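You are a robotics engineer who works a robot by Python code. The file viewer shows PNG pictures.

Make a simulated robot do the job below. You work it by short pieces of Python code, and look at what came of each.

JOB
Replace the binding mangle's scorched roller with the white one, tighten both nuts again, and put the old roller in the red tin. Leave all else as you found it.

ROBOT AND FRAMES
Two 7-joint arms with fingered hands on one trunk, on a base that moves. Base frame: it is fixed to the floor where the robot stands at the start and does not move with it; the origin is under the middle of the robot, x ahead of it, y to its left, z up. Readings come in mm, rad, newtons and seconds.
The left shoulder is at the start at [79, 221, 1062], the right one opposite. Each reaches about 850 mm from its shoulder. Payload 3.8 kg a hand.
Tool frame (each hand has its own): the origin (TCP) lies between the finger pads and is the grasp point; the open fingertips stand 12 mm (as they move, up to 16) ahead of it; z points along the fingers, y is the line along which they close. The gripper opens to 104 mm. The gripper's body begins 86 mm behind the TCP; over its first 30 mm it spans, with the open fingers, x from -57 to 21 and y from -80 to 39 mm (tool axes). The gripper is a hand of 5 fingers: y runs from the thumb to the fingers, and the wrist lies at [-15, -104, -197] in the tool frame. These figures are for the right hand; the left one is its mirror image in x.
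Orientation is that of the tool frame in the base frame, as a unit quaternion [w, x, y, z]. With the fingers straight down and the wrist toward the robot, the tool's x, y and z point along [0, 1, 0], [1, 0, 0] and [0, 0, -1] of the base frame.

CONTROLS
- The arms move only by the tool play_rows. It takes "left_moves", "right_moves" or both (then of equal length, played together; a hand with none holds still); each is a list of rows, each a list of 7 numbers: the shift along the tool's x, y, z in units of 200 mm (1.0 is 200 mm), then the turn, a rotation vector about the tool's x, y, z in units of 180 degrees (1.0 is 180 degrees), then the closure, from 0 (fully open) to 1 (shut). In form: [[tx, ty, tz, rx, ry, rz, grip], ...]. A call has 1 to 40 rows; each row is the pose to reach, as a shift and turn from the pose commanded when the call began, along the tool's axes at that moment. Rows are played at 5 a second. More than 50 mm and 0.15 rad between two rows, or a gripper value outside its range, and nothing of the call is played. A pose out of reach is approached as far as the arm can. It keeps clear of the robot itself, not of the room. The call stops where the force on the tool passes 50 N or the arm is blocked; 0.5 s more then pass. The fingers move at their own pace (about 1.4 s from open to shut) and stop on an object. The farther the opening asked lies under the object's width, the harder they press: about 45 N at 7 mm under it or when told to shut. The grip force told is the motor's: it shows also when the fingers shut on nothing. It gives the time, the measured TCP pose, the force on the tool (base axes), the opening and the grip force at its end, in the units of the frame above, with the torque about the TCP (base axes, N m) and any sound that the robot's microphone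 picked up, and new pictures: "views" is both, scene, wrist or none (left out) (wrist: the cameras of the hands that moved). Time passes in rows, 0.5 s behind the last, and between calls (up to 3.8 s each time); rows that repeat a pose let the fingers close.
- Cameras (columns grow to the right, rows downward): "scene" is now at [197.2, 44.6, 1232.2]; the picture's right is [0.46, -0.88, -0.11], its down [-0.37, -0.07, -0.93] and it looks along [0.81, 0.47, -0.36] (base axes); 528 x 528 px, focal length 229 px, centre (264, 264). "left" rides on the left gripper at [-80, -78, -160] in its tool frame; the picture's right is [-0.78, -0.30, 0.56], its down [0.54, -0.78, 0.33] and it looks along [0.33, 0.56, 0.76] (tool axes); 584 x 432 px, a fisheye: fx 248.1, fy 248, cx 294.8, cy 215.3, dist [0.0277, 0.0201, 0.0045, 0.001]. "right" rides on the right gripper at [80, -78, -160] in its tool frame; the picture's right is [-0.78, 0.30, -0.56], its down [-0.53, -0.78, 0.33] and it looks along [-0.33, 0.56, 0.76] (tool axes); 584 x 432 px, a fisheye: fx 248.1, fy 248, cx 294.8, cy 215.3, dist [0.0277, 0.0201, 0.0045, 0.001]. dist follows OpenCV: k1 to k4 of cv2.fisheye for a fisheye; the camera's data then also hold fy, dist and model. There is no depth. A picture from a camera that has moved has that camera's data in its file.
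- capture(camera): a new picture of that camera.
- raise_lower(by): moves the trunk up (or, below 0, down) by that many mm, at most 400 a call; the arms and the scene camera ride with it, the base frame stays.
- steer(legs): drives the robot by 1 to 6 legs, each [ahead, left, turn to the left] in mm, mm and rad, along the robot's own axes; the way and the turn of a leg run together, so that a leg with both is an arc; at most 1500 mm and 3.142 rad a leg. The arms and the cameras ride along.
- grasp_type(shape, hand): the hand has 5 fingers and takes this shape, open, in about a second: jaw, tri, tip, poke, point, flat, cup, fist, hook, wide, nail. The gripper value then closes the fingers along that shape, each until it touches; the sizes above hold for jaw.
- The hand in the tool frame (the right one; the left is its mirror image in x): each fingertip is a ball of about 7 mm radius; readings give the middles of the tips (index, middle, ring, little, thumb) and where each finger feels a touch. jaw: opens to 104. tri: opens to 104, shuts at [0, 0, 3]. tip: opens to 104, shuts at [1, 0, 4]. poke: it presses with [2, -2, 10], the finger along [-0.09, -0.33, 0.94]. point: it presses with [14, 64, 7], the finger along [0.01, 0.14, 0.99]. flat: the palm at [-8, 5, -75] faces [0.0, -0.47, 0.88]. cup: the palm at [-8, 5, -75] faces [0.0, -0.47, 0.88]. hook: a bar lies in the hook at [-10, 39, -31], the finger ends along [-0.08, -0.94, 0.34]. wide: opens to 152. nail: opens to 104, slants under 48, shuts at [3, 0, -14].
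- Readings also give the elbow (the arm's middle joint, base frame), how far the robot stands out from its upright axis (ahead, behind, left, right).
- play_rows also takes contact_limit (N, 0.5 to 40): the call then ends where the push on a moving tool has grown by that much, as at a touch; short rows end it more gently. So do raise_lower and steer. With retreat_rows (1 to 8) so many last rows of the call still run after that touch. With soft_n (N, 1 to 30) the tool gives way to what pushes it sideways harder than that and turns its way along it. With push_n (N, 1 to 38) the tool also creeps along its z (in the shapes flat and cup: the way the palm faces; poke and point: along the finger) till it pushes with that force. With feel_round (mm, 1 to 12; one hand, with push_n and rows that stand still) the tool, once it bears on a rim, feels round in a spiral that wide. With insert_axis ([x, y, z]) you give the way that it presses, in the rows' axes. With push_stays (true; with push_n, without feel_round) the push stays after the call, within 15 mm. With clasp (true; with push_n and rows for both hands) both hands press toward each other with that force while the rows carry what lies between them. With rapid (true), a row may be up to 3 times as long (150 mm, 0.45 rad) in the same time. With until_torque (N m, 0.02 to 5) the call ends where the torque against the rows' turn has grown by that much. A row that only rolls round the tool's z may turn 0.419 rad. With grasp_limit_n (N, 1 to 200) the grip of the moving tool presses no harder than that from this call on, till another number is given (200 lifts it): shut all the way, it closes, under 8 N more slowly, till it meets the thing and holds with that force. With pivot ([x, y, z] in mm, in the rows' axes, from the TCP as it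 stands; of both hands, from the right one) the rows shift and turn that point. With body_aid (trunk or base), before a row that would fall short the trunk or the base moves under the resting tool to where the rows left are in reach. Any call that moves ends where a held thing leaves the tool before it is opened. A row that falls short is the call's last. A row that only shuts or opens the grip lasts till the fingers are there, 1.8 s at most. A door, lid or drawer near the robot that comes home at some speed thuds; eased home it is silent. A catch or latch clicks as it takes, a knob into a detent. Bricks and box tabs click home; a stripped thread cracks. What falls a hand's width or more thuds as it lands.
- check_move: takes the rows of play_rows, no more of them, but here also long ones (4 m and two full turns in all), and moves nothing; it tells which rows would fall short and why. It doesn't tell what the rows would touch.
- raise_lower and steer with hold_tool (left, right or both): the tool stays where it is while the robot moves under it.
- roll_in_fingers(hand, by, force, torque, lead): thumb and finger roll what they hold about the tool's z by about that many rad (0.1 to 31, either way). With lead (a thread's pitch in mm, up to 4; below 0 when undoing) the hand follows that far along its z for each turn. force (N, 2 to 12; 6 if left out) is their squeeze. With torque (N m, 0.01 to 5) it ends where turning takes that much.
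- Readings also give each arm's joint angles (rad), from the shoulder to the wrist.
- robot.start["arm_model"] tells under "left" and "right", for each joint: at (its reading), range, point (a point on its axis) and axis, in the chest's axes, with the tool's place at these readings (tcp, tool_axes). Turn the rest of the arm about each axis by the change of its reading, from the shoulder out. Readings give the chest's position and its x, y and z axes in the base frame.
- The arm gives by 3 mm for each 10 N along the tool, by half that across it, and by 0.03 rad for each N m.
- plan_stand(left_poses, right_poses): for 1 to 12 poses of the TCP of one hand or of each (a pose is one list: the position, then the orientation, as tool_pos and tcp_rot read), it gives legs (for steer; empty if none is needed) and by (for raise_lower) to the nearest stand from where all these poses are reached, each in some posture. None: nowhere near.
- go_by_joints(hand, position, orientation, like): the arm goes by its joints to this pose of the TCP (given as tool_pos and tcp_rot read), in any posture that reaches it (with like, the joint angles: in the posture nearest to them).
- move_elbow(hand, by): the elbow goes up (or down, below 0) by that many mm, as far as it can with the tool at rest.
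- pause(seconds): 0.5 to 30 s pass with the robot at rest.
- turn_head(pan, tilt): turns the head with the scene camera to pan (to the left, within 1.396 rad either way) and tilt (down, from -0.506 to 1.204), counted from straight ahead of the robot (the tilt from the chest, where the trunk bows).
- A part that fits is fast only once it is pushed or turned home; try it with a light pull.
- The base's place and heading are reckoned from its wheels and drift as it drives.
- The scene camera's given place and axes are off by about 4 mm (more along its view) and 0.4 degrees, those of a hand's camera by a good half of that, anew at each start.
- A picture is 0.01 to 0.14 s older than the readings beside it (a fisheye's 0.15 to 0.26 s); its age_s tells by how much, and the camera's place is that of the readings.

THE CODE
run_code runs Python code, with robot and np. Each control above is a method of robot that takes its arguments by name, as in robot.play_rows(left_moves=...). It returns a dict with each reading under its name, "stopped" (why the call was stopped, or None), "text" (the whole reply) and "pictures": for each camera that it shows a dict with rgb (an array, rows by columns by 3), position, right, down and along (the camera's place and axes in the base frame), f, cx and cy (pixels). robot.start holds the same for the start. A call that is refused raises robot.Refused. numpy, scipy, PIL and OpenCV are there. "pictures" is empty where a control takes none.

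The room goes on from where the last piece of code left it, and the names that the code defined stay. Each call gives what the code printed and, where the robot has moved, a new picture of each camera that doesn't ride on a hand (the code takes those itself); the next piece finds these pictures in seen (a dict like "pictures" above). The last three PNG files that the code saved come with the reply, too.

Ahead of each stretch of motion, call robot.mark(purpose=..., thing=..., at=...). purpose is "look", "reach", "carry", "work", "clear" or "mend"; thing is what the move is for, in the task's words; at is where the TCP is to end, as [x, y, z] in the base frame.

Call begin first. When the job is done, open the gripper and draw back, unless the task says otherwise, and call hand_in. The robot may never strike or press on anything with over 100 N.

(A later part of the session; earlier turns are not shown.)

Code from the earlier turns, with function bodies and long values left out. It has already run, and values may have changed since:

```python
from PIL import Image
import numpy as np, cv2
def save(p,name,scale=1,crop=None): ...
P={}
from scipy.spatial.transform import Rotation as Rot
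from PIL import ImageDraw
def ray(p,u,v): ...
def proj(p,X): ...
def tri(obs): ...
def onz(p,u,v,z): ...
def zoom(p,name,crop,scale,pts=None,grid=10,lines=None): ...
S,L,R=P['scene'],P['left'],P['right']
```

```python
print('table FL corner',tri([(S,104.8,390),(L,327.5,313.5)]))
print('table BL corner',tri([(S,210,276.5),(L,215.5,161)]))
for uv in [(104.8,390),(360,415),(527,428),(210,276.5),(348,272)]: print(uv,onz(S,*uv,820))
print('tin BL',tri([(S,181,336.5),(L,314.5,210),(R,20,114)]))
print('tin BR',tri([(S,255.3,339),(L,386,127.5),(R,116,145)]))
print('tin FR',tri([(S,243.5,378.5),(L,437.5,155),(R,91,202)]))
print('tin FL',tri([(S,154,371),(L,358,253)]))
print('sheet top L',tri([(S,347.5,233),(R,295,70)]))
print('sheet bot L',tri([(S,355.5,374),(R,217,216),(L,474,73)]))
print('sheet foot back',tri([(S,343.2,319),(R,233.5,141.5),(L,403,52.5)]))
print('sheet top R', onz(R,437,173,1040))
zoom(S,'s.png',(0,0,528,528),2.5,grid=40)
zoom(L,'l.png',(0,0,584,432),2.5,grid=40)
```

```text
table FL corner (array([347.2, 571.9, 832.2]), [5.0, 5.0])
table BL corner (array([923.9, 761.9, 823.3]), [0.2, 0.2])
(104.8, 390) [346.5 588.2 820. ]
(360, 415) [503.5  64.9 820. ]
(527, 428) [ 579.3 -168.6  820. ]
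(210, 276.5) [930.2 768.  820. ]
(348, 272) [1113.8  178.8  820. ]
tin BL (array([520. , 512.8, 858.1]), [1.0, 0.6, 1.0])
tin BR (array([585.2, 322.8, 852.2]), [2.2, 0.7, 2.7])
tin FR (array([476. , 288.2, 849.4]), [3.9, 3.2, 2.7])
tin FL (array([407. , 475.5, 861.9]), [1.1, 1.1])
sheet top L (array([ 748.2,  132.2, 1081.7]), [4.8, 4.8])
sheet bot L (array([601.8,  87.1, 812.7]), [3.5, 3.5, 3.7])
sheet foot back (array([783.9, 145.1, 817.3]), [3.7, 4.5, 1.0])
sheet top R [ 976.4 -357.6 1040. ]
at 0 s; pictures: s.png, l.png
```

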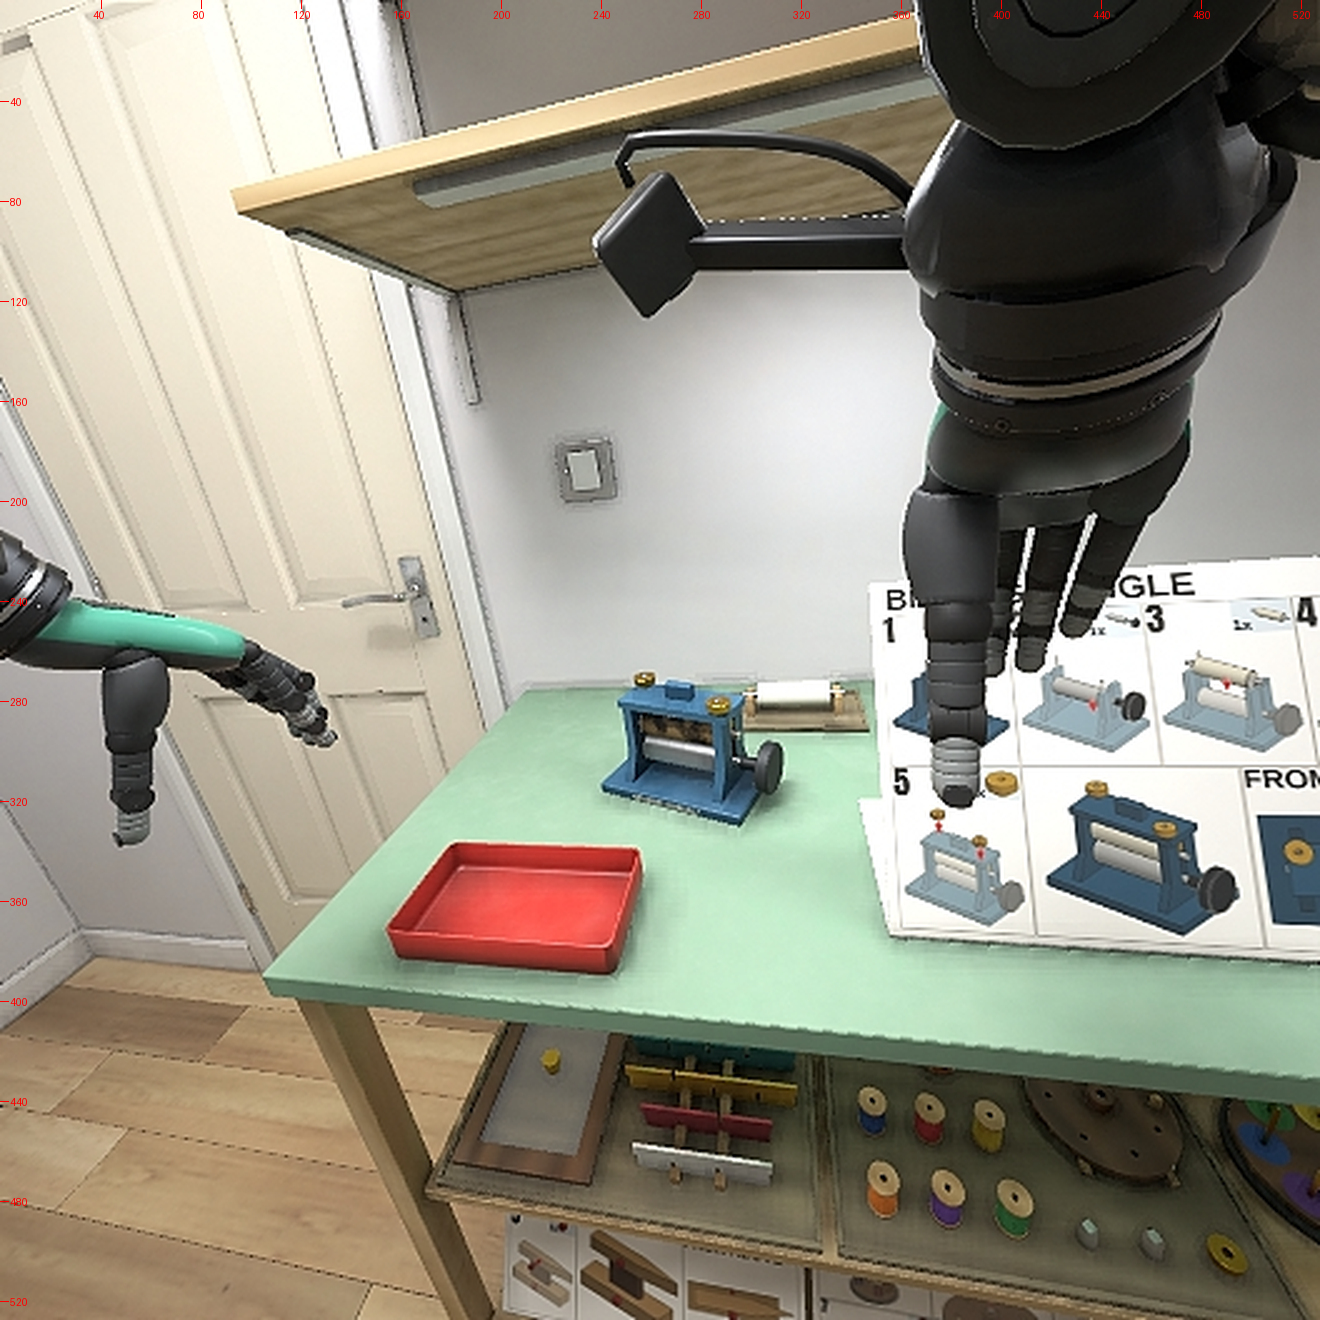

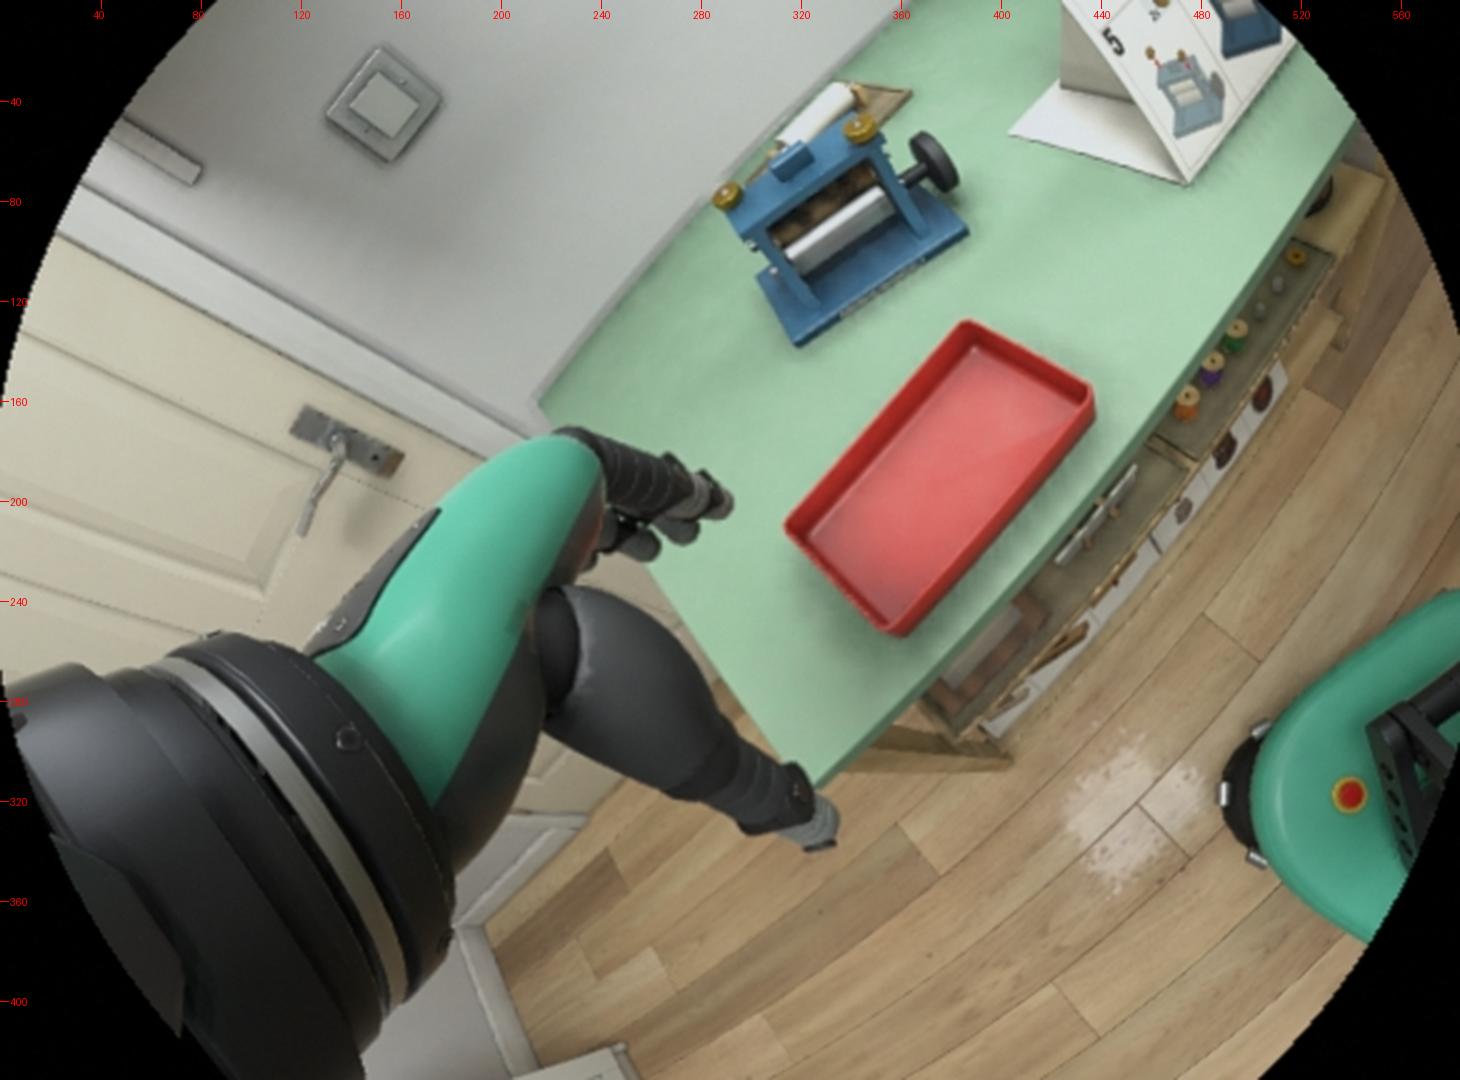

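```python
n_=np.array([0.955,0.296,0]);t_=np.array([-0.296,0.955,0])
def nt(X): X=np.array(X,float); return np.array([X@n_,X@t_,X[2]]).round(0)
o,d=ray(S,181,117); X=o+d*(1116-o@n_)/(d@n_); print('shelf back',X,nt(X))
Y=onz(S,95,84,X[2]); print('shelf front',Y,nt(Y))
Y=onz(S,365,19,X[2]); print('shelf front',Y,nt(Y))
for uv in [(490,317),(503,290),(502,343),(500,315),(520,270),(560,243)]:
    print('base L',uv,onz(L,*uv,60),onz(L,*uv,250))
for uv in [(83,337),(110,335),(207,392),(195,372),(150,355),(100,341)]:
    print('base R',uv,onz(R,*uv,60),onz(R,*uv,250))
def Rdown(yaw=0,tilt=0):
    R0=np.array([[0,1,0],[1,0,0],[0,0,-1.]]).T
    return Rot.from_euler('z',yaw).as_matrix()@Rot.from_euler('y',-tilt).as_matrix()@R0
def quat(Rm):
    q=Rot.from_matrix(Rm).as_quat(); return [float(q[3]),float(q[0]),float(q[1]),float(q[2])]
def pose(p,Rm): return [float(v) for v in p]+quat(Rm)
print(Rdown(0,0.5).round(2))
A=[pose([772,407,948],Rdown(0)),pose([732,290,948],Rdown(0)),pose([752,349,898],Rdown(0)),pose([752,349,1010],Rdown(0))]
W=[pose([975,275,851],Rdown(0.38,0.5))]
T=[pose([497,400,845],Rdown(0.3))]
for nm,kw in [('R all',dict(right_poses=A+W+T)),('L all',dict(left_poses=A+W+T)),('R A',dict(right_poses=A)),('L A',dict(left_poses=A)),('both',dict(left_poses=A,right_poses=A+W+T)),('both2',dict(right_poses=A,left_poses=A+W+T))]:
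    r=robot.plan_stand(**kw); print(nm,r['text'])
```

```text
shelf back [ 937.51358856  745.52203692 1465.92874221] [1116.  434. 1466.]
shelf front [ 588.5  648.7 1465.9] [ 754.  445. 1466.]
shelf front [ 761.9  106.8 1465.9] [ 759. -124. 1466.]
base L (490, 317) [153.4 264.6  60. ] [174.2 286.6 250. ]
base L (503, 290) [220.2 163.9  60. ] [230.  202.5 250. ]
base L (502, 343) [ 36.2 269.4  60. ] [ 76.4 290.6 250. ]
base L (500, 315) [139.5 224.8  60. ] [162.6 253.4 250. ]
base L (520, 270) [250.1  58.7  60. ] [254.9 114.7 250. ]
base L (560, 243) [ 243.2 -154.3   60. ] [249.2 -63.1 250. ]
base R (83, 337) [136.8 296.2  60. ] [175.  270.4 250. ]
base R (110, 335) [201.3 198.1  60. ] [229.4 187.7 250. ]
base R (207, 392) [ 138.4 -302.2   60. ] [ 176.4 -233.9  250. ]
base R (195, 372) [ 210.1 -212.4   60. ] [ 236.8 -158.2  250. ]
base R (150, 355) [201.7   5.9  60. ] [229.7  25.8 250. ]
base R (100, 341) [157.5 224.8  60. ] [192.5 210.2 250. ]
[[ 0.    0.88  0.48]
 [ 1.    0.    0.  ]
 [ 0.    0.48 -0.88]]
R all legs: [[150.0, 225.0, 0.0], [0.0, 0.0, 0.524]]
by: 0.0
L all legs: [[225.0, -75.0, 0.0]]
by: 0.0
R A legs: [[150.0, 300.0, 0.0], [0.0, 0.0, 0.262]]
by: 0.0
L A legs: [[150.0, 0.0, 0.0]]
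by: 0.0
both legs: [[225.0, 75.0, 0.0], [0.0, 0.0, 0.524]]
by: 100.0
both2 legs: None
by: None
at 0 s; pictures: scene
```

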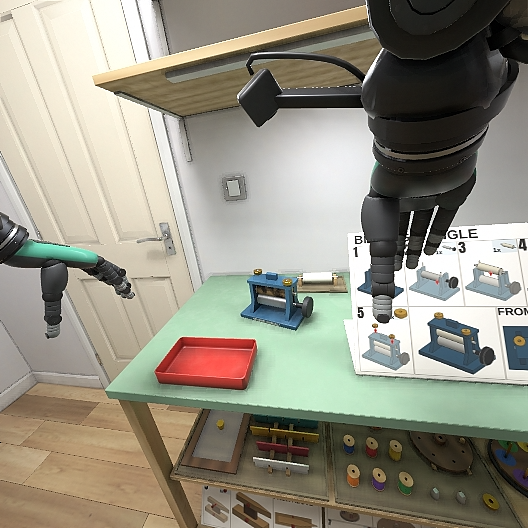

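```python
from scipy.optimize import least_squares
AM=robot.start['arm_model']
def rv(a,t):
    a=np.array(a,float);a/=np.linalg.norm(a);K=np.array([[0,-a[2],a[1]],[a[2],0,-a[0]],[-a[1],a[0],0]])
    return np.eye(3)+np.sin(t)*K+(1-np.cos(t))*K@K
def fk(h,q,cp,cR):
    m=AM[h];Rm=np.eye(3);p=np.zeros(3);pts=[]
    for i in range(7):
        pt=np.array(m['point'][i]);pts.append(Rm@pt+p)
        Ri=rv(m['axis'][i],q[i]-m['at'][i]); p=Rm@(pt-Ri@pt)+p; Rm=Rm@Ri
    tcp=Rm@np.array(m['tcp'])+p; Rt=Rm@np.array(m['tool_axes']).T
    return cp+cR@tcp,cR@Rt,np.array([cp+cR@x for x in pts])
def chest_at(x,y,hd,dz=0):
    Rz=rv([0,0,1],hd); return np.array([x,y,0])+Rz@np.array([45.7,0,1070.8+dz]),Rz@np.array(robot.start['chest axes']).T
def ik(h,p,Rm,cp,cR,q0,w=0.0):
    lo,hi=np.array(AM[h]['range']).T
    q0=np.clip(q0,lo+1e-3,hi-1e-3)
    def f(q):
        a,b,_=fk(h,q,cp,cR); return np.r_[(a-p),200*Rot.from_matrix(b@Rm.T).as_rotvec(),w*(q-q0)]
    s=least_squares(f,q0,bounds=(lo,hi),max_nfev=60)
    return s.x,np.linalg.norm(s.fun[:6])
cp0=np.array(robot.start['chest position']);cR0=np.array(robot.start['chest axes']).T
for h in ['left','right']:
    a,b,pts=fk(h,robot.start[h+'_joint angles'],cp0,cR0);print(a.round(1),pts.round(0))
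rng=np.random.default_rng(0)
def survey(h,p,Rm,cp,cR,N=10):
    lo,hi=np.array(AM[h]['range']).T;out=[]
    for i in range(N):
        q,e=ik(h,np.array(p,float),Rm,cp,cR,lo+(hi-lo)*rng.uniform(.15,.85,7))
        if e<1: out.append((min(np.min(q-lo),np.min(hi-q)),q))
    out.sort(key=lambda x:-x[0]);return out
import time
t0=time.time()
st=(220*n_+230*t_); cp,cR=chest_at(st[0],st[1],0.3)
print(st)
for h in ['right','left']:
  for nm,p,Rm in [('nutL',[772,407,948],Rdown(0)),('nutR',[732,290,948],Rdown(0)),('roll',[752,349,898],Rdown(0)),('white',[975,275,851],Rdown(.38,.5)),('tin',[497,400,845],Rdown(.3))]:
    o=survey(h,p,Rm,cp,cR,8)
    print(h,nm,len(o))
    for m,q in o[:2]: print('   ',round(m,2),q.round(2),nt(fk(h,q,cp,cR)[2][3]))
print(time.time()-t0)
```

```text
[ 357.6  477.3 1049.1] [[  80.  152. 1061.]
 [  80.  221. 1061.]
 [  79.  300. 1024.]
 [  92.  496.  959.]
 [ 148.  514. 1051.]
 [ 253.  493. 1246.]
 [ 286.  493. 1202.]]
[ 460.    50.1 1106.4] [[  80. -152. 1061.]
 [  80. -221. 1061.]
 [ 163. -239. 1083.]
 [ 358. -256. 1149.]
 [ 376. -164. 1205.]
 [ 356.   35. 1304.]
 [ 389.   35. 1260.]]
[142.02 284.77   0.  ]
right nutL 6
    0.5 [ 2.02  0.47 -1.6   1.54  1.12 -1.51  1.37] [ 572.  -97. 1117.]
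    0.4 [ 1.88  0.46 -1.41  1.54 -2.15  1.61 -1.83] [ 578.  -95. 1083.]
right nutR 5
    0.25 [ 1.63  0.83 -1.11  1.97 -2.21  1.76 -1.9 ] [ 520. -188. 1034.]
    0.25 [ 1.62  0.82 -1.1   1.97 -2.22  1.76 -1.9 ] [ 520. -188. 1033.]
right roll 8
    0.54 [ 1.97  0.69 -1.65  1.81 -2.09  1.47 -1.69] [ 546. -154. 1096.]
    0.49 [ 1.88  0.69 -1.54  1.81  0.99 -1.52  1.42] [ 548. -154. 1077.]
right white 8
    1.18 [ 1.49  0.78 -1.3   1.27  0.61 -0.53  0.83] [ 522. -176.  995.]
    1.14 [ 1.36  0.74 -1.09  1.27  0.59 -0.58  0.69] [ 519. -169.  971.]
right tin 7
    0.1 [ 1.56  0.46 -1.47  2.4   0.76 -1.9   1.75] [570. -96. 996.]
    0.08 [ 1.53  0.46 -1.44  2.4   0.74 -1.92  1.73] [568. -95. 987.]
left nutL 6
    0.62 [ 2.01  0.22 -1.59  1.32 -1.88  1.2  -2.26] [ 590.  485. 1117.]
    0.62 [ 1.96  0.22 -1.53  1.32  1.21 -1.24  0.87] [ 592.  485. 1106.]
left nutR 7
    0.39 [ 2.05 -0.01 -1.59  1.33  1.23 -1.29  1.12] [ 588.  418. 1128.]
    0.39 [ 2.11 -0.01 -1.67  1.33 -1.84  1.24 -2.01] [ 584.  417. 1144.]
left roll 5
    0.51 [ 1.72  0.11 -1.36  1.38  0.92 -1.37  0.96] [ 597.  454. 1041.]
    0.44 [ 1.53  0.04 -1.12  1.38  0.69 -1.5   0.83] [589. 436. 991.]
left white 0
left tin 8
    0.08 [ 1.69  0.51 -1.55  2.43 -2.3   1.82 -1.33] [ 571.  568. 1028.]
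    0.01 [ 1.36  0.47 -1.32  2.43  0.63 -2.    1.6 ] [552. 559. 947.]
6.810286998748779
at 0 s; pictures: none, as the robot has not moved
```

```python
robot.mark(purpose="look",thing="binding mangle instruction sheet",at=[458,50,1108])
r=robot.turn_head(pan=0.0,tilt=0.25)
S2=r['pictures']['scene']
zoom(S2,'s.png',(200,190,460,380),6,grid=20)
```

```text
at 1 s; pictures: scene, s.png
```

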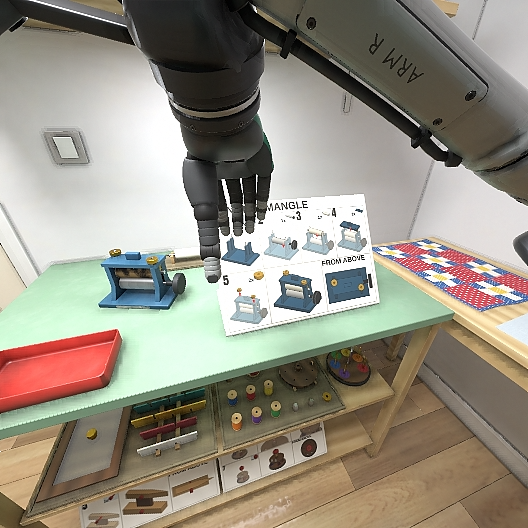

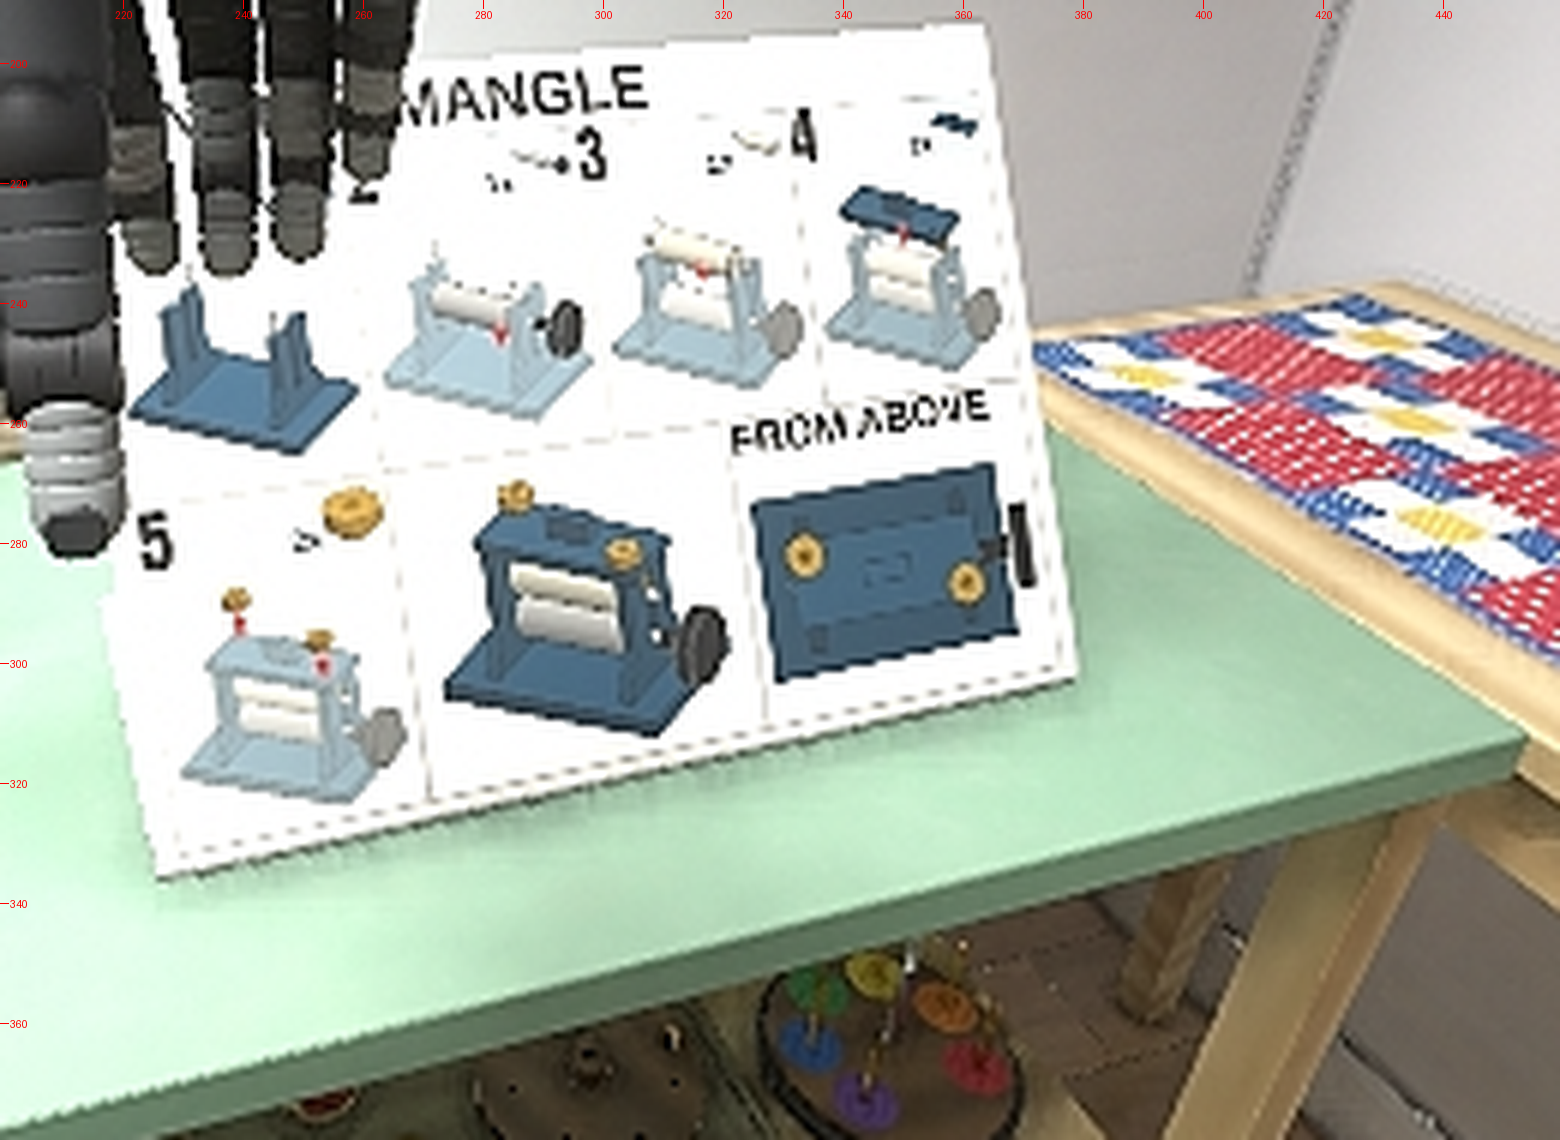

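```python
print('room corner',nt(onz(S,35,383,0)), nt(onz(S,0,410,0)))
# sheet as a point cloud
def W_(n,t,z): return n*n_+t*t_+np.array([0,0,z])
sheet=np.array([W_(601+(753-601)*a,-95-b,820+262*a) for a in np.linspace(0,1,16) for b in np.linspace(0,400,21)]+[W_(753+(792-753)*a,-95-b,1082-262*a) for a in np.linspace(0,1,8) for b in np.linspace(0,400,11)])
def clr(pts,cloud=None):
    cloud=sheet if cloud is None else cloud
    seg=np.vstack([np.linspace(pts[i],pts[i+1],8) for i in range(1,6)])
    return np.min(np.linalg.norm(seg[:,None]-cloud[None],axis=2))
def family(h,p,Rm,cp,cR,q0):
    # sweep joint 3 (swivel)
    lo,hi=np.array(AM[h]['range']).T;out=[]
    for j3 in [-0.6,-1.0,-1.4,-1.8]:
        q0=np.array(q0,float);q0[2]=j3
        def f(q):
            a,b,_=fk(h,q,cp,cR); return np.r_[(a-p),200*Rot.from_matrix(b@Rm.T).as_rotvec(),50*(q[2]-j3)]
        s=least_squares(f,np.clip(q0,lo+.01,hi-.01),bounds=(lo,hi),max_nfev=40)
        if np.linalg.norm(s.fun)<1:
            q=s.x;pts=fk(h,q,cp,cR)[2];out.append(f"[{j3} m{min(np.min(q-lo),np.min(hi-q)):.2f} c{clr(pts):.0f} ez{pts[3][2]:.0f}]")
    return ' '.join(out)
for tt,hd,dz in [(280,0.3,0),(330,0.3,0),(280,0.3,80),(330,0.3,80),(330,0.15,80)]:
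    st=(220*n_+tt*t_); cp,cR=chest_at(st[0],st[1],hd,dz)
    print('---',tt,hd,dz)
    for h,nm,p,Rm in [('right','nutR',[732,290,948],Rdown(0)),('right','nutL',[772,407,948],Rdown(0)),('right','roll',[752,349,898],Rdown(0)),('right','white',[975,275,851],Rdown(.38,.3)),('right','tin',[497,400,845],Rdown(.3)),('left','nutL',[772,407,948],Rdown(0)),('left','lug',[750,348,1000],Rdown(0))]:
        print(h,nm,family(h,np.array(p,float),Rm,cp,cR,[1.8,.5,-1.4,1.6,-2.1,1.5,-1.8]))
```

```text
room corner [1116. 2032.    0.] [ 906. 2035.    0.]
--- 280 0.3 0
right nutR [-0.6 m0.10 c118 ez954] [-1.0 m0.29 c142 ez1025] [-1.4 m0.45 c156 ez1079] [-1.8 m0.52 c168 ez1128]
right nutL [-0.6 m0.02 c133 ez940] [-1.0 m0.24 c122 ez1010] [-1.4 m0.42 c137 ez1079] [-1.8 m0.63 c166 ez1147]
right roll [-0.6 m0.13 c108 ez910] [-1.0 m0.31 c107 ez986] [-1.4 m0.48 c125 ez1052] [-1.8 m0.65 c146 ez1115]
right white [-1.0 m0.11 c4 ez984] [-1.4 m0.23 c10 ez1023] [-1.8 m0.32 c15 ez1061]
right tin 
left nutL [-1.0 m0.34 c294 ez1020] [-1.4 m0.44 c294 ez1085] [-1.8 m0.43 c294 ez1152]
left lug [-1.0 m0.21 c251 ez1057] [-1.4 m0.31 c251 ez1122] [-1.8 m0.30 c251 ez1186]
--- 330 0.3 0
right nutR [-0.6 m0.22 c145 ez975] [-1.0 m0.39 c161 ez1034] [-1.4 m0.51 c168 ez1076] [-1.8 m0.52 c168 ez1115]
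right nutL [-0.6 m0.13 c145 ez946] [-1.0 m0.29 c140 ez1014] [-1.4 m0.47 c154 ez1078] [-1.8 m0.66 c179 ez1140]
right roll [-0.6 m0.22 c123 ez927] [-1.0 m0.39 c129 ez997] [-1.4 m0.54 c144 ez1054] [-1.8 m0.64 c160 ez1107]
right white [-1.4 m0.01 c21 ez1025] [-1.8 m0.04 c24 ez1059]
right tin 
left nutL [-1.0 m0.17 c294 ez1037] [-1.4 m0.25 c294 ez1089] [-1.8 m0.25 c294 ez1143]
left lug [-1.0 m0.02 c251 ez1078] [-1.4 m0.10 c251 ez1124] [-1.8 m0.09 c251 ez1170]
--- 280 0.3 80
right nutR [-0.6 m0.25 c146 ez996] [-1.0 m0.41 c156 ez1068] [-1.4 m0.48 c164 ez1122] [-1.8 m0.48 c168 ez1172]
right nutL [-1.0 m0.30 c138 ez1043] [-1.4 m0.50 c146 ez1114] [-1.8 m0.69 c170 ez1183]
right roll [-0.6 m0.01 c134 ez951] [-1.0 m0.30 c128 ez1025] [-1.4 m0.49 c136 ez1090] [-1.8 m0.65 c150 ez1153]
right white [-1.0 m0.08 c15 ez1035] [-1.4 m0.23 c16 ez1070] [-1.8 m0.36 c12 ez1104]
right tin [-1.4 m0.05 c176 ez987] [-1.8 m0.05 c181 ez1084]
left nutL [-1.0 m0.27 c294 ez1047] [-1.4 m0.46 c294 ez1114] [-1.8 m0.45 c294 ez1184]
left lug [-1.0 m0.23 c251 ez1075] [-1.4 m0.34 c251 ez1147] [-1.8 m0.33 c251 ez1222]
--- 330 0.3 80
right nutR [-0.6 m0.38 c166 ez1025] [-1.0 m0.48 c168 ez1084] [-1.4 m0.48 c168 ez1127] [-1.8 m0.48 c168 ez1165]
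right nutL [-0.6 m0.06 c170 ez982] [-1.0 m0.38 c155 ez1052] [-1.4 m0.56 c163 ez1117] [-1.8 m0.73 c184 ez1179]
right roll [-0.6 m0.15 c148 ez971] [-1.0 m0.38 c148 ez1041] [-1.4 m0.53 c156 ez1098] [-1.8 m0.64 c165 ez1151]
right white 
right tin 
left nutL [-1.0 m0.18 c294 ez1064] [-1.4 m0.27 c294 ez1118] [-1.8 m0.27 c294 ez1178]
left lug [-1.0 m0.05 c251 ez1096] [-1.4 m0.14 c251 ez1152] [-1.8 m0.14 c251 ez1211]
--- 330 0.15 80
right nutR [-0.6 m0.23 c168 ez984] [-1.0 m0.47 c168 ez1058] [-1.4 m0.62 c168 ez1119] [-1.8 m0.62 c168 ez1176]
right nutL [-1.0 m0.30 c171 ez1043] [-1.4 m0.58 c176 ez1113] [-1.8 m0.77 c199 ez1184]
right roll [-0.6 m0.00 c167 ez951] [-1.0 m0.30 c156 ez1019] [-1.4 m0.51 c162 ez1088] [-1.8 m0.69 c174 ez1154]
right white 
right tin [-1.4 m0.07 c226 ez999] [-1.8 m0.07 c231 ez1089]
left nutL [-1.0 m0.25 c294 ez1047] [-1.4 m0.54 c294 ez1114] [-1.8 m0.53 c294 ez1184]
left lug [-1.0 m0.26 c251 ez1077] [-1.4 m0.41 c251 ez1147] [-1.8 m0.40 c251 ez1219]
at 1 s; pictures: none, as the robot has not moved
```

```python
def Rh(yaw=0,tilt=0,lean=0):
    R0=np.array([[0,1,0],[1,0,0],[0,0,-1.]]).T
    # lean>0: wrist moves to the left
    return rv([0,0,1],yaw)@rv([0,1,0],-tilt)@rv([1,0,0],-lean)@R0
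print(Rh(0,0,.3)@np.array([-15,-137,-241]))
def family(h,p,Rm,cp,cR,q0,js=(-1.0,-1.4,-1.8),v=False):
    lo,hi=np.array(AM[h]['range']).T;out=[]
    for j3 in js:
        q0=np.array(q0,float);q0[2]=j3
        def f(q):
            a,b,_=fk(h,q,cp,cR); return np.r_[(a-p),200*Rot.from_matrix(b@Rm.T).as_rotvec(),50*(q[2]-j3)]
        s=least_squares(f,np.clip(q0,lo+.01,hi-.01),bounds=(lo,hi),max_nfev=40)
        if np.linalg.norm(s.fun)<1:
            q=s.x;pts=fk(h,q,cp,cR)[2];mm=np.minimum(q-lo,hi-q);out.append(f"[{j3} m{mm.min():.2f}(j{mm.argmin()+1}) c{clr(pts):.0f} ez{pts[3][2]:.0f}]"+(str(q.round(2)) if v else ''))
    return ' '.join(out)
Wp=np.array([975,275,851.])+15*np.array([-np.sin(.38),np.cos(.38),0])
for tt,hd,dz in [(230,0.3,60),(280,0.3,60),(250,0.4,60)]:
    st=(220*n_+tt*t_); cp,cR=chest_at(st[0],st[1],hd,dz)
    print('---',tt,hd,dz)
    for h,nm,p,Rm in [('right','nutR',[732,290,948],Rdown(0)),('right','roll',[752,364,898],Rh(0,.15,.25)),
        ('right','white0',Wp,Rh(.38,0,.25)),('right','white.15',Wp,Rh(.38,.15,.25)),('right','white.3',Wp,Rh(.38,.3,.25)),('right','white.3/.35',Wp,Rh(.38,.3,.35)),
        ('right','tin',[505,400,845],Rh(.3)),('right','tin.6',[505,400,845],Rh(.6)),('right','tin.6t',[505,400,845],Rh(.6,.3)),('left','nutL',[772,407,948],Rdown(0)),('left','lug',[750,348,1000],Rdown(0))]:
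        print(h,nm,family(h,np.array(p,float),Rm,cp,cR,[1.8,.5,-1.4,1.6,-2.1,1.5,-1.8]))
Wl=np.array([975,275,851.])
for tt,hd,dz in [(0,0.3,60),(40,0.2,60)]:
    st=(220*n_+tt*t_); cp,cR=chest_at(st[0],st[1],hd,dz)
    print('---',tt,hd,dz)
    for h,nm,p,Rm in [('right','nutR',[732,290,948],Rdown(0.5)),('right','lug',[750,348,950],Rdown(0)),('left','roll',[752,349,898],Rh(0,.15,.25)),
        ('left','white0',Wl,Rh(.38,0,.25)),('left','white.15',Wl,Rh(.38,.15,.25)),('left','white.3',Wl,Rh(.38,.3,.25)),('left','tin',[505,400,845],Rh(.3)),('left','nutL',[772,407,948],Rdown(0))]:
        print(h,nm,family(h,np.array(p,float),Rm,cp,cR,[1.8,.5,-1.4,1.6,-2.1,1.5,-1.8] if h=='right' else [1.8,.5,-1.4,1.6,1,-1.5,1]))
```

```text
[-137.           56.89032247  234.66889698]
--- 230 0.3 60
right nutR [-1.0 m0.27(j6) c134 ez1041] [-1.4 m0.44(j6) c148 ez1108] [-1.8 m0.50(j4) c161 ez1170]
right roll [-1.4 m0.22(j6) c122 ez1055] [-1.8 m0.40(j6) c145 ez1138]
right white0 [-1.0 m0.07(j7) c58 ez1048] [-1.4 m0.17(j7) c52 ez1074] [-1.8 m0.24(j7) c56 ez1101]
right white.15 [-1.0 m0.24(j5) c38 ez1023] [-1.4 m0.41(j7) c35 ez1061] [-1.8 m0.54(j7) c41 ez1100]
right white.3 [-1.0 m0.08(j5) c31 ez1005] [-1.4 m0.25(j5) c29 ez1049] [-1.8 m0.39(j5) c31 ez1093]
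right white.3/.35 [-1.4 m0.14(j5) c36 ez1046] [-1.8 m0.31(j5) c44 ez1091]
right tin [-1.4 m0.11(j6) c137 ez966] [-1.8 m0.16(j4) c159 ez1094]
right tin.6 [-1.4 m0.11(j4) c150 ez984] [-1.8 m0.11(j4) c168 ez1093]
right tin.6t 
left nutL [-1.0 m0.37(j5) c294 ez1032] [-1.4 m0.62(j2) c294 ez1104] [-1.8 m0.61(j2) c294 ez1179]
left lug [-1.0 m0.37(j5) c251 ez1058] [-1.4 m0.51(j2) c251 ez1138] [-1.8 m0.50(j2) c251 ez1219]
--- 280 0.3 60
right nutR [-1.0 m0.38(j6) c153 ez1057] [-1.4 m0.48(j4) c162 ez1111] [-1.8 m0.48(j4) c168 ez1161]
right roll [-1.4 m0.26(j5) c138 ez1061] [-1.8 m0.44(j6) c157 ez1136]
right white0 [-1.4 m0.07(j7) c70 ez1076] [-1.8 m0.12(j7) c73 ez1101]
right white.15 [-1.0 m0.17(j7) c55 ez1027] [-1.4 m0.31(j7) c52 ez1063] [-1.8 m0.43(j7) c55 ez1100]
right white.3 [-1.0 m0.18(j5) c47 ez1011] [-1.4 m0.32(j5) c43 ez1052] [-1.8 m0.44(j5) c46 ez1094]
right white.3/.35 [-1.0 m0.04(j5) c56 ez1007] [-1.4 m0.20(j5) c53 ez1049] [-1.8 m0.34(j5) c58 ez1092]
right tin [-1.4 m0.04(j4) c165 ez988] [-1.8 m0.04(j4) c180 ez1089]
right tin.6 [-1.0 m0.01(j4) c186 ez924] [-1.4 m0.01(j4) c181 ez1009] [-1.8 m0.01(j4) c192 ez1090]
right tin.6t 
left nutL [-1.0 m0.30(j5) c294 ez1040] [-1.4 m0.46(j2) c294 ez1106] [-1.8 m0.45(j2) c294 ez1177]
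left lug [-1.0 m0.22(j2) c251 ez1070] [-1.4 m0.34(j2) c251 ez1141] [-1.8 m0.33(j2) c251 ez1214]
--- 250 0.4 60
right nutR [-1.0 m0.35(j6) c142 ez1065] [-1.4 m0.40(j4) c152 ez1113] [-1.8 m0.40(j4) c161 ez1156]
right roll [-1.4 m0.22(j6) c119 ez1063] [-1.8 m0.37(j6) c140 ez1135]
right white0 [-1.0 m0.12(j7) c45 ez1038] [-1.4 m0.24(j7) c41 ez1073] [-1.8 m0.32(j7) c46 ez1108]
right white.15 [-1.0 m0.29(j7) c31 ez1023] [-1.4 m0.45(j7) c31 ez1064] [-1.8 m0.58(j7) c37 ez1105]
right white.3 [-1.0 m0.14(j5) c27 ez1011] [-1.4 m0.26(j5) c26 ez1055] [-1.8 m0.36(j5) c29 ez1097]
right white.3/.35 [-1.0 m0.02(j5) c36 ez1007] [-1.4 m0.16(j5) c34 ez1051] [-1.8 m0.27(j5) c42 ez1095]
right tin [-1.4 m0.03(j4) c133 ez985] [-1.8 m0.03(j4) c149 ez1087]
right tin.6 
right tin.6t 
left nutL [-1.0 m0.28(j2) c294 ez1042] [-1.4 m0.39(j2) c294 ez1107] [-1.8 m0.38(j2) c294 ez1176]
left lug [-1.0 m0.17(j2) c251 ez1070] [-1.4 m0.28(j2) c251 ez1142] [-1.8 m0.27(j2) c251 ez1215]
--- 0 0.3 60
right nutR [-1.0 m0.28(j5) c89 ez1004] [-1.4 m0.55(j6) c103 ez1098] [-1.8 m0.71(j2) c123 ez1193]
right lug [-1.0 m0.00(j5) c96 ez1030] [-1.4 m0.32(j6) c105 ez1105] [-1.8 m0.34(j2) c141 ez1185]
left roll [-1.0 m0.63(j4) c284 ez1020] [-1.4 m0.63(j4) c284 ez1075] [-1.8 m0.63(j4) c284 ez1127]
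left white0 
left white.15 [-1.0 m0.32(j2) c163 ez1041] [-1.4 m0.37(j2) c165 ez1061] [-1.8 m0.36(j2) c165 ez1084]
left white.3 [-1.0 m0.41(j2) c149 ez1008] [-1.4 m0.48(j2) c149 ez1042] [-1.8 m0.47(j2) c149 ez1079]
left tin 
left nutL [-1.0 m0.70(j6) c294 ez1051] [-1.4 m0.84(j4) c294 ez1109] [-1.8 m0.77(j3) c294 ez1164]
--- 40 0.2 60
right nutR [-1.0 m0.30(j5) c100 ez1003] [-1.4 m0.60(j6) c111 ez1098] [-1.8 m0.69(j2) c130 ez1194]
right lug [-1.0 m0.00(j5) c108 ez1027] [-1.4 m0.33(j2) c118 ez1104] [-1.8 m0.32(j2) c151 ez1187]
left roll [-1.0 m0.55(j4) c284 ez1026] [-1.4 m0.55(j4) c284 ez1078] [-1.8 m0.55(j4) c284 ez1126]
left white0 
left white.15 [-1.0 m0.43(j2) c166 ez1028] [-1.4 m0.48(j2) c166 ez1057] [-1.8 m0.48(j2) c166 ez1088]
left white.3 [-1.0 m0.49(j2) c149 ez1001] [-1.4 m0.56(j2) c149 ez1040] [-1.8 m0.56(j2) c149 ez1082]
left tin 
left nutL [-1.0 m0.68(j6) c294 ez1055] [-1.4 m0.74(j4) c294 ez1110] [-1.8 m0.74(j4) c294 ez1162]
at 1 s; pictures: none, as the robot has not moved
```

```python
def best(h,p,Rm,cp,cR):
    lo,hi=np.array(AM[h]['range']).T;b=-1
    q0=np.array([1.8,.5,-1.4,1.6,-2.1,1.5,-1.8] if h=='right' else [1.8,.5,-1.4,1.6,1,-1.5,1])
    for j3 in (-1.3,-1.65):
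        def f(q):
            a,bb,_=fk(h,q,cp,cR); return np.r_[(a-p),200*Rot.from_matrix(bb@Rm.T).as_rotvec(),50*(q[2]-j3)]
        s=least_squares(f,q0,bounds=(lo-.5,hi+.5),max_nfev=20)
        if np.linalg.norm(s.fun)<1: b=max(b,np.minimum(s.x-lo,hi-s.x).min())
    return round(b,2)
t0=time.time()
tinp=W_(603,235,842)
for nn,tt,hd,dz in [(220,60,.3,60),(220,60,.3,130),(200,60,.3,130),(200,20,.3,130),(220,100,.2,130),(200,100,.1,130),(180,20,.3,80),(220,-20,.45,80),(220,20,.45,130)]:
    st=(nn*n_+tt*t_); cp,cR=chest_at(st[0],st[1],hd,dz)
    print((nn,tt,hd,dz),'white',[best('left',Wl,Rh(.38,ti,.2),cp,cR) for ti in (.2,.35,.5)],'tin',[best('left',tinp,Rh(y,ti,.2),cp,cR) for y,ti in ((.3,0),(.3,-.2),(-.1,0),(.6,0))],'lugR',[best('right',np.array([750,348,z]),Rh(0,ti,0),cp,cR) for z,ti in ((950,0),(1000,0),(950,.3))])
print(time.time()-t0)
for tn in [Rh(.3,0,.2),Rh(.3,-.2,.2),Rh(-.1,0,.2)]:
    r=robot.plan_stand(left_poses=[pose([772,407,948],Rh(0)),pose([752,349,898],Rh(0,.3,.2)),pose(Wl,Rh(.38,.35,.2)),pose(tinp,tn)],right_poses=[pose([750,348,950],Rh(0,.2)),pose([732,290,948],Rh(.5))]);print(r['text'])
```

```text
(220, 60, 0.3, 60) white [-1, np.float64(0.21), np.float64(0.29)] tin [np.float64(-0.13), np.float64(-0.02), np.float64(-0.02), np.float64(-0.16)] lugR [np.float64(0.46), np.float64(0.44), np.float64(0.33)]
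(220, 60, 0.3, 130) white [-1, -1, -1] tin [np.float64(0.0), np.float64(0.08), np.float64(0.1), np.float64(-0.02)] lugR [np.float64(0.5), np.float64(0.47), np.float64(0.21)]
(200, 60, 0.3, 130) white [-1, -1, -1] tin [np.float64(0.06), np.float64(0.15), np.float64(0.16), np.float64(0.03)] lugR [np.float64(0.53), np.float64(0.5), np.float64(0.22)]
(200, 20, 0.3, 130) white [-1, -1, -1] tin [np.float64(0.07), np.float64(0.16), np.float64(0.19), np.float64(0.03)] lugR [np.float64(0.39), np.float64(0.4), np.float64(0.22)]
(220, 100, 0.2, 130) white [-1, -1, np.float64(0.1)] tin [np.float64(-0.05), np.float64(0.02), np.float64(0.02), np.float64(-0.06)] lugR [np.float64(0.54), np.float64(0.52), np.float64(0.2)]
(200, 100, 0.1, 130) white [-1, -1, np.float64(0.34)] tin [np.float64(-0.06), np.float64(0.02), np.float64(0.03), np.float64(-0.07)] lugR [np.float64(0.34), np.float64(0.34), np.float64(0.2)]
(180, 20, 0.3, 80) white [-1, -1, -1] tin [np.float64(0.04), np.float64(0.15), np.float64(0.17), np.float64(-0.01)] lugR [np.float64(0.36), np.float64(0.35), np.float64(0.35)]
(220, -20, 0.45, 80) white [-1, -1, np.float64(0.2)] tin [np.float64(0.05), np.float64(0.16), np.float64(0.19), np.float64(-0.01)] lugR [np.float64(0.41), np.float64(0.38), np.float64(0.26)]
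(220, 20, 0.45, 130) white [-1, -1, -1] tin [np.float64(0.11), np.float64(0.2), np.float64(0.22), np.float64(0.07)] lugR [np.float64(0.43), np.float64(0.4), np.float64(0.23)]
10.15718960762024
legs: [[225.0, -75.0, 0.0], [0.0, 0.0, 0.524]]
by: -100.0
legs: [[225.0, 0.0, 0.0], [0.0, 0.0, 0.262]]
by: -100.0
legs: [[225.0, 0.0, 0.0], [0.0, 0.0, 0.262]]
by: -100.0
at 1 s; pictures: scene
```

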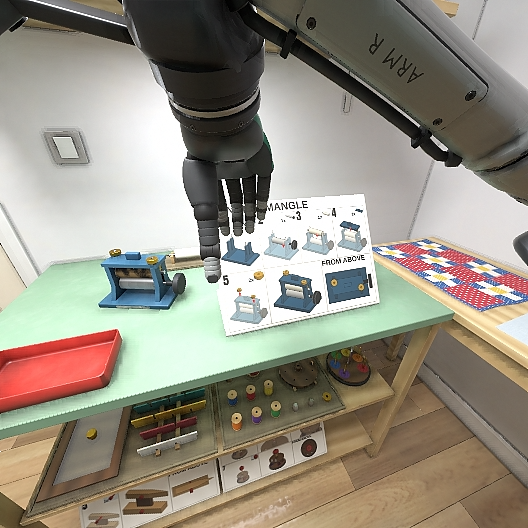

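```python
def best(h,p,Rm,cp,cR,js=(-1.3,-1.65)):
    lo,hi=np.array(AM[h]['range']).T;b=(-1,0,0)
    q0=np.array([1.8,.5,-1.4,1.6,-2.1,1.5,-1.8] if h=='right' else [1.8,.5,-1.4,1.6,1,-1.5,1])
    for j3 in js:
        def f(q):
            a,bb,_=fk(h,q,cp,cR); return np.r_[(a-p),200*Rot.from_matrix(bb@Rm.T).as_rotvec(),50*(q[2]-j3)]
        s=least_squares(f,q0,bounds=(lo-.5,hi+.5),max_nfev=20)
        if np.linalg.norm(s.fun)<1:
            mm=np.minimum(s.x-lo,hi-s.x); b=max(b,(mm.min(),mm.argmin()+1,clr(fk(h,s.x,cp,cR)[2])))
    return f"{b[0]:.2f}j{b[1]}c{b[2]:.0f}"
for nn,tt,hd,dz in [(220,30,.3,0),(215,0,.3,0),(220,30,.3,-60),(220,70,.25,0),(215,-30,.3,-30)]:
    st=(nn*n_+tt*t_); cp,cR=chest_at(st[0],st[1],hd,dz)
    print((nn,tt,hd,dz),'\n white',[best('left',Wl,Rh(.38,ti,.1),cp,cR) for ti in (.1,.2,.35,.5)],'\n tin',[best('left',tinp,Rh(y,ti,.1),cp,cR) for y,ti in ((.3,-.2),(.3,-.4),(0,-.2),(0,-.4),(-.2,-.2))],'\n lugR',[best('right',np.array([750,348,z]),Rh(0,ti,0),cp,cR) for z,ti in ((950,0),(1000,0),(950,.3))],
     '\n nutR', best('right',np.array([732,290,948]),Rh(.6),cp,cR),best('left',np.array([732,290,948]),Rh(0),cp,cR),'nutL',best('left',np.array([772,407,948]),Rh(0),cp,cR),'roll',best('left',np.array([752,349,898]),Rh(0,.2,.1),cp,cR))
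```

```text
(220, 30, 0.3, 0) 
 white ['-1.00j0c0', '0.17j2c136', '0.34j2c121', '0.41j2c105'] 
 tin ['-0.05j4c381', '0.10j4c373', '0.00j4c388', '0.14j4c372', '0.05j4c391'] 
 lugR ['0.44j6c123', '0.42j6c153', '0.33j6c123'] 
 nutR 0.77j4c112 0.66j4c194 nutL 0.88j4c294 roll 0.56j4c264
(215, 0, 0.3, 0) 
 white ['-1.00j0c0', '0.31j2c138', '0.43j2c121', '0.50j2c105'] 
 tin ['-0.02j4c381', '0.13j4c373', '0.04j4c388', '0.18j4c372', '0.09j4c391'] 
 lugR ['0.34j2c126', '0.31j2c156', '0.35j2c127'] 
 nutR 0.75j2c111 0.64j4c194 nutL 0.89j4c294 roll 0.57j4c264
(220, 30, 0.3, -60) 
 white ['-1.00j0c0', '0.19j2c137', '0.36j2c121', '0.43j2c105'] 
 tin ['-0.03j4c381', '0.13j4c373', '0.02j4c388', '0.17j4c372', '0.06j4c391'] 
 lugR ['0.42j6c125', '0.39j2c153', '0.35j6c127'] 
 nutR 0.72j1c112 0.73j1c194 nutL 0.79j1c294 roll 0.59j4c264
(220, 70, 0.25, 0) 
 white ['-1.00j0c0', '-1.00j0c0', '0.28j2c121', '0.36j2c105'] 
 tin ['-0.09j4c381', '0.06j4c373', '-0.05j4c388', '0.10j4c372', '-0.01j4c391'] 
 lugR ['0.47j6c129', '0.45j6c159', '0.36j6c130'] 
 nutR 0.75j4c117 0.68j4c194 nutL 0.85j4c294 roll 0.55j4c264
(215, -30, 0.3, -30) 
 white ['0.31j2c145', '0.45j2c138', '0.55j2c121', '0.61j2c105'] 
 tin ['0.01j4c381', '0.16j4c373', '0.08j4c388', '0.21j4c372', '0.13j4c391'] 
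 lugR ['0.20j2c131', '0.16j2c158', '0.23j2c131'] 
 nutR 0.64j2c110 0.64j4c194 nutL 0.85j1c294 roll 0.57j4c264
at 1 s; pictures: none, as the robot has not moved
```

```python
robot.mark(purpose="reach",thing="binding mangle",at=[628,257,1108])
r=robot.turn_head(pan=0.27,tilt=0.42)
r=robot.steer(legs=[[219,47,0.303]])
print(r['text'])
ST=r
def cap(*cs):
    return [robot.capture(camera=c)['pictures'][c] for c in cs]
S1,L1,R1=cap('scene','left','right')
save(L1,'l.png',2);save(R1,'r.png',2)
```

```text
time: 4.7
left_tool_pos: [405.2, 643.1, 1048.3]
left_tcp_rot: [0.0, 0.594, 0.805, -0.001]
left_wrist_force: [-0.3, -0.2, -0.3]
left_moment: [0.01, 0.04, 0.0]
left_gripper_width: 103.7
left_gripper_force: 0.0
left_shape: jaw
left_fingertips: [[-5.5, 57.9, 3.3], [11.2, 59.2, 4.8], [27.7, 59.9, 0.7], [42.6, 57.0, -19.3], [-0.2, -58.1, 2.1]]
left_joint angles: [0.215, 1.127, 1.044, 2.059, 1.4, -2.002, 0.108]
left_elbow: [146.4, 581.3, 959.1]
right_tool_pos: [628.6, 265.6, 1106.6]
right_tcp_rot: [0.0, 0.593, 0.805, -0.003]
right_wrist_force: [0.1, 0.2, 0.3]
right_moment: [-0.05, 0.03, -0.04]
right_gripper_width: 103.4
right_gripper_force: 0.0
right_shape: jaw
right_fingertips: [[6.0, 57.8, 2.7], [-11.6, 59.8, 4.1], [-28.4, 59.1, -0.2], [-42.1, 57.5, -19.3], [0.7, -58.9, 2.3]]
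right_joint angles: [2.077, 0.206, -1.096, 1.731, -1.913, 1.993, -1.784]
right_elbow: [620.3, -56.9, 1148.0]
trunk travel left (down, up): [-150.0, 306.0]
robot x, y, heading: [200.5, 76.3, 0.299]
stands out: [537.0, 376.0, 557.0, 339.0]
chest position: [245.1, 92.3, 1071.7]
chest axes: [[0.9262, 0.2869, -0.2445], [-0.2961, 0.9552, -0.001], [0.2333, 0.0733, 0.9696]]
head pan, tilt: [0.271, 0.421]
at 5 s; pictures: scene, l.png, r.png
```

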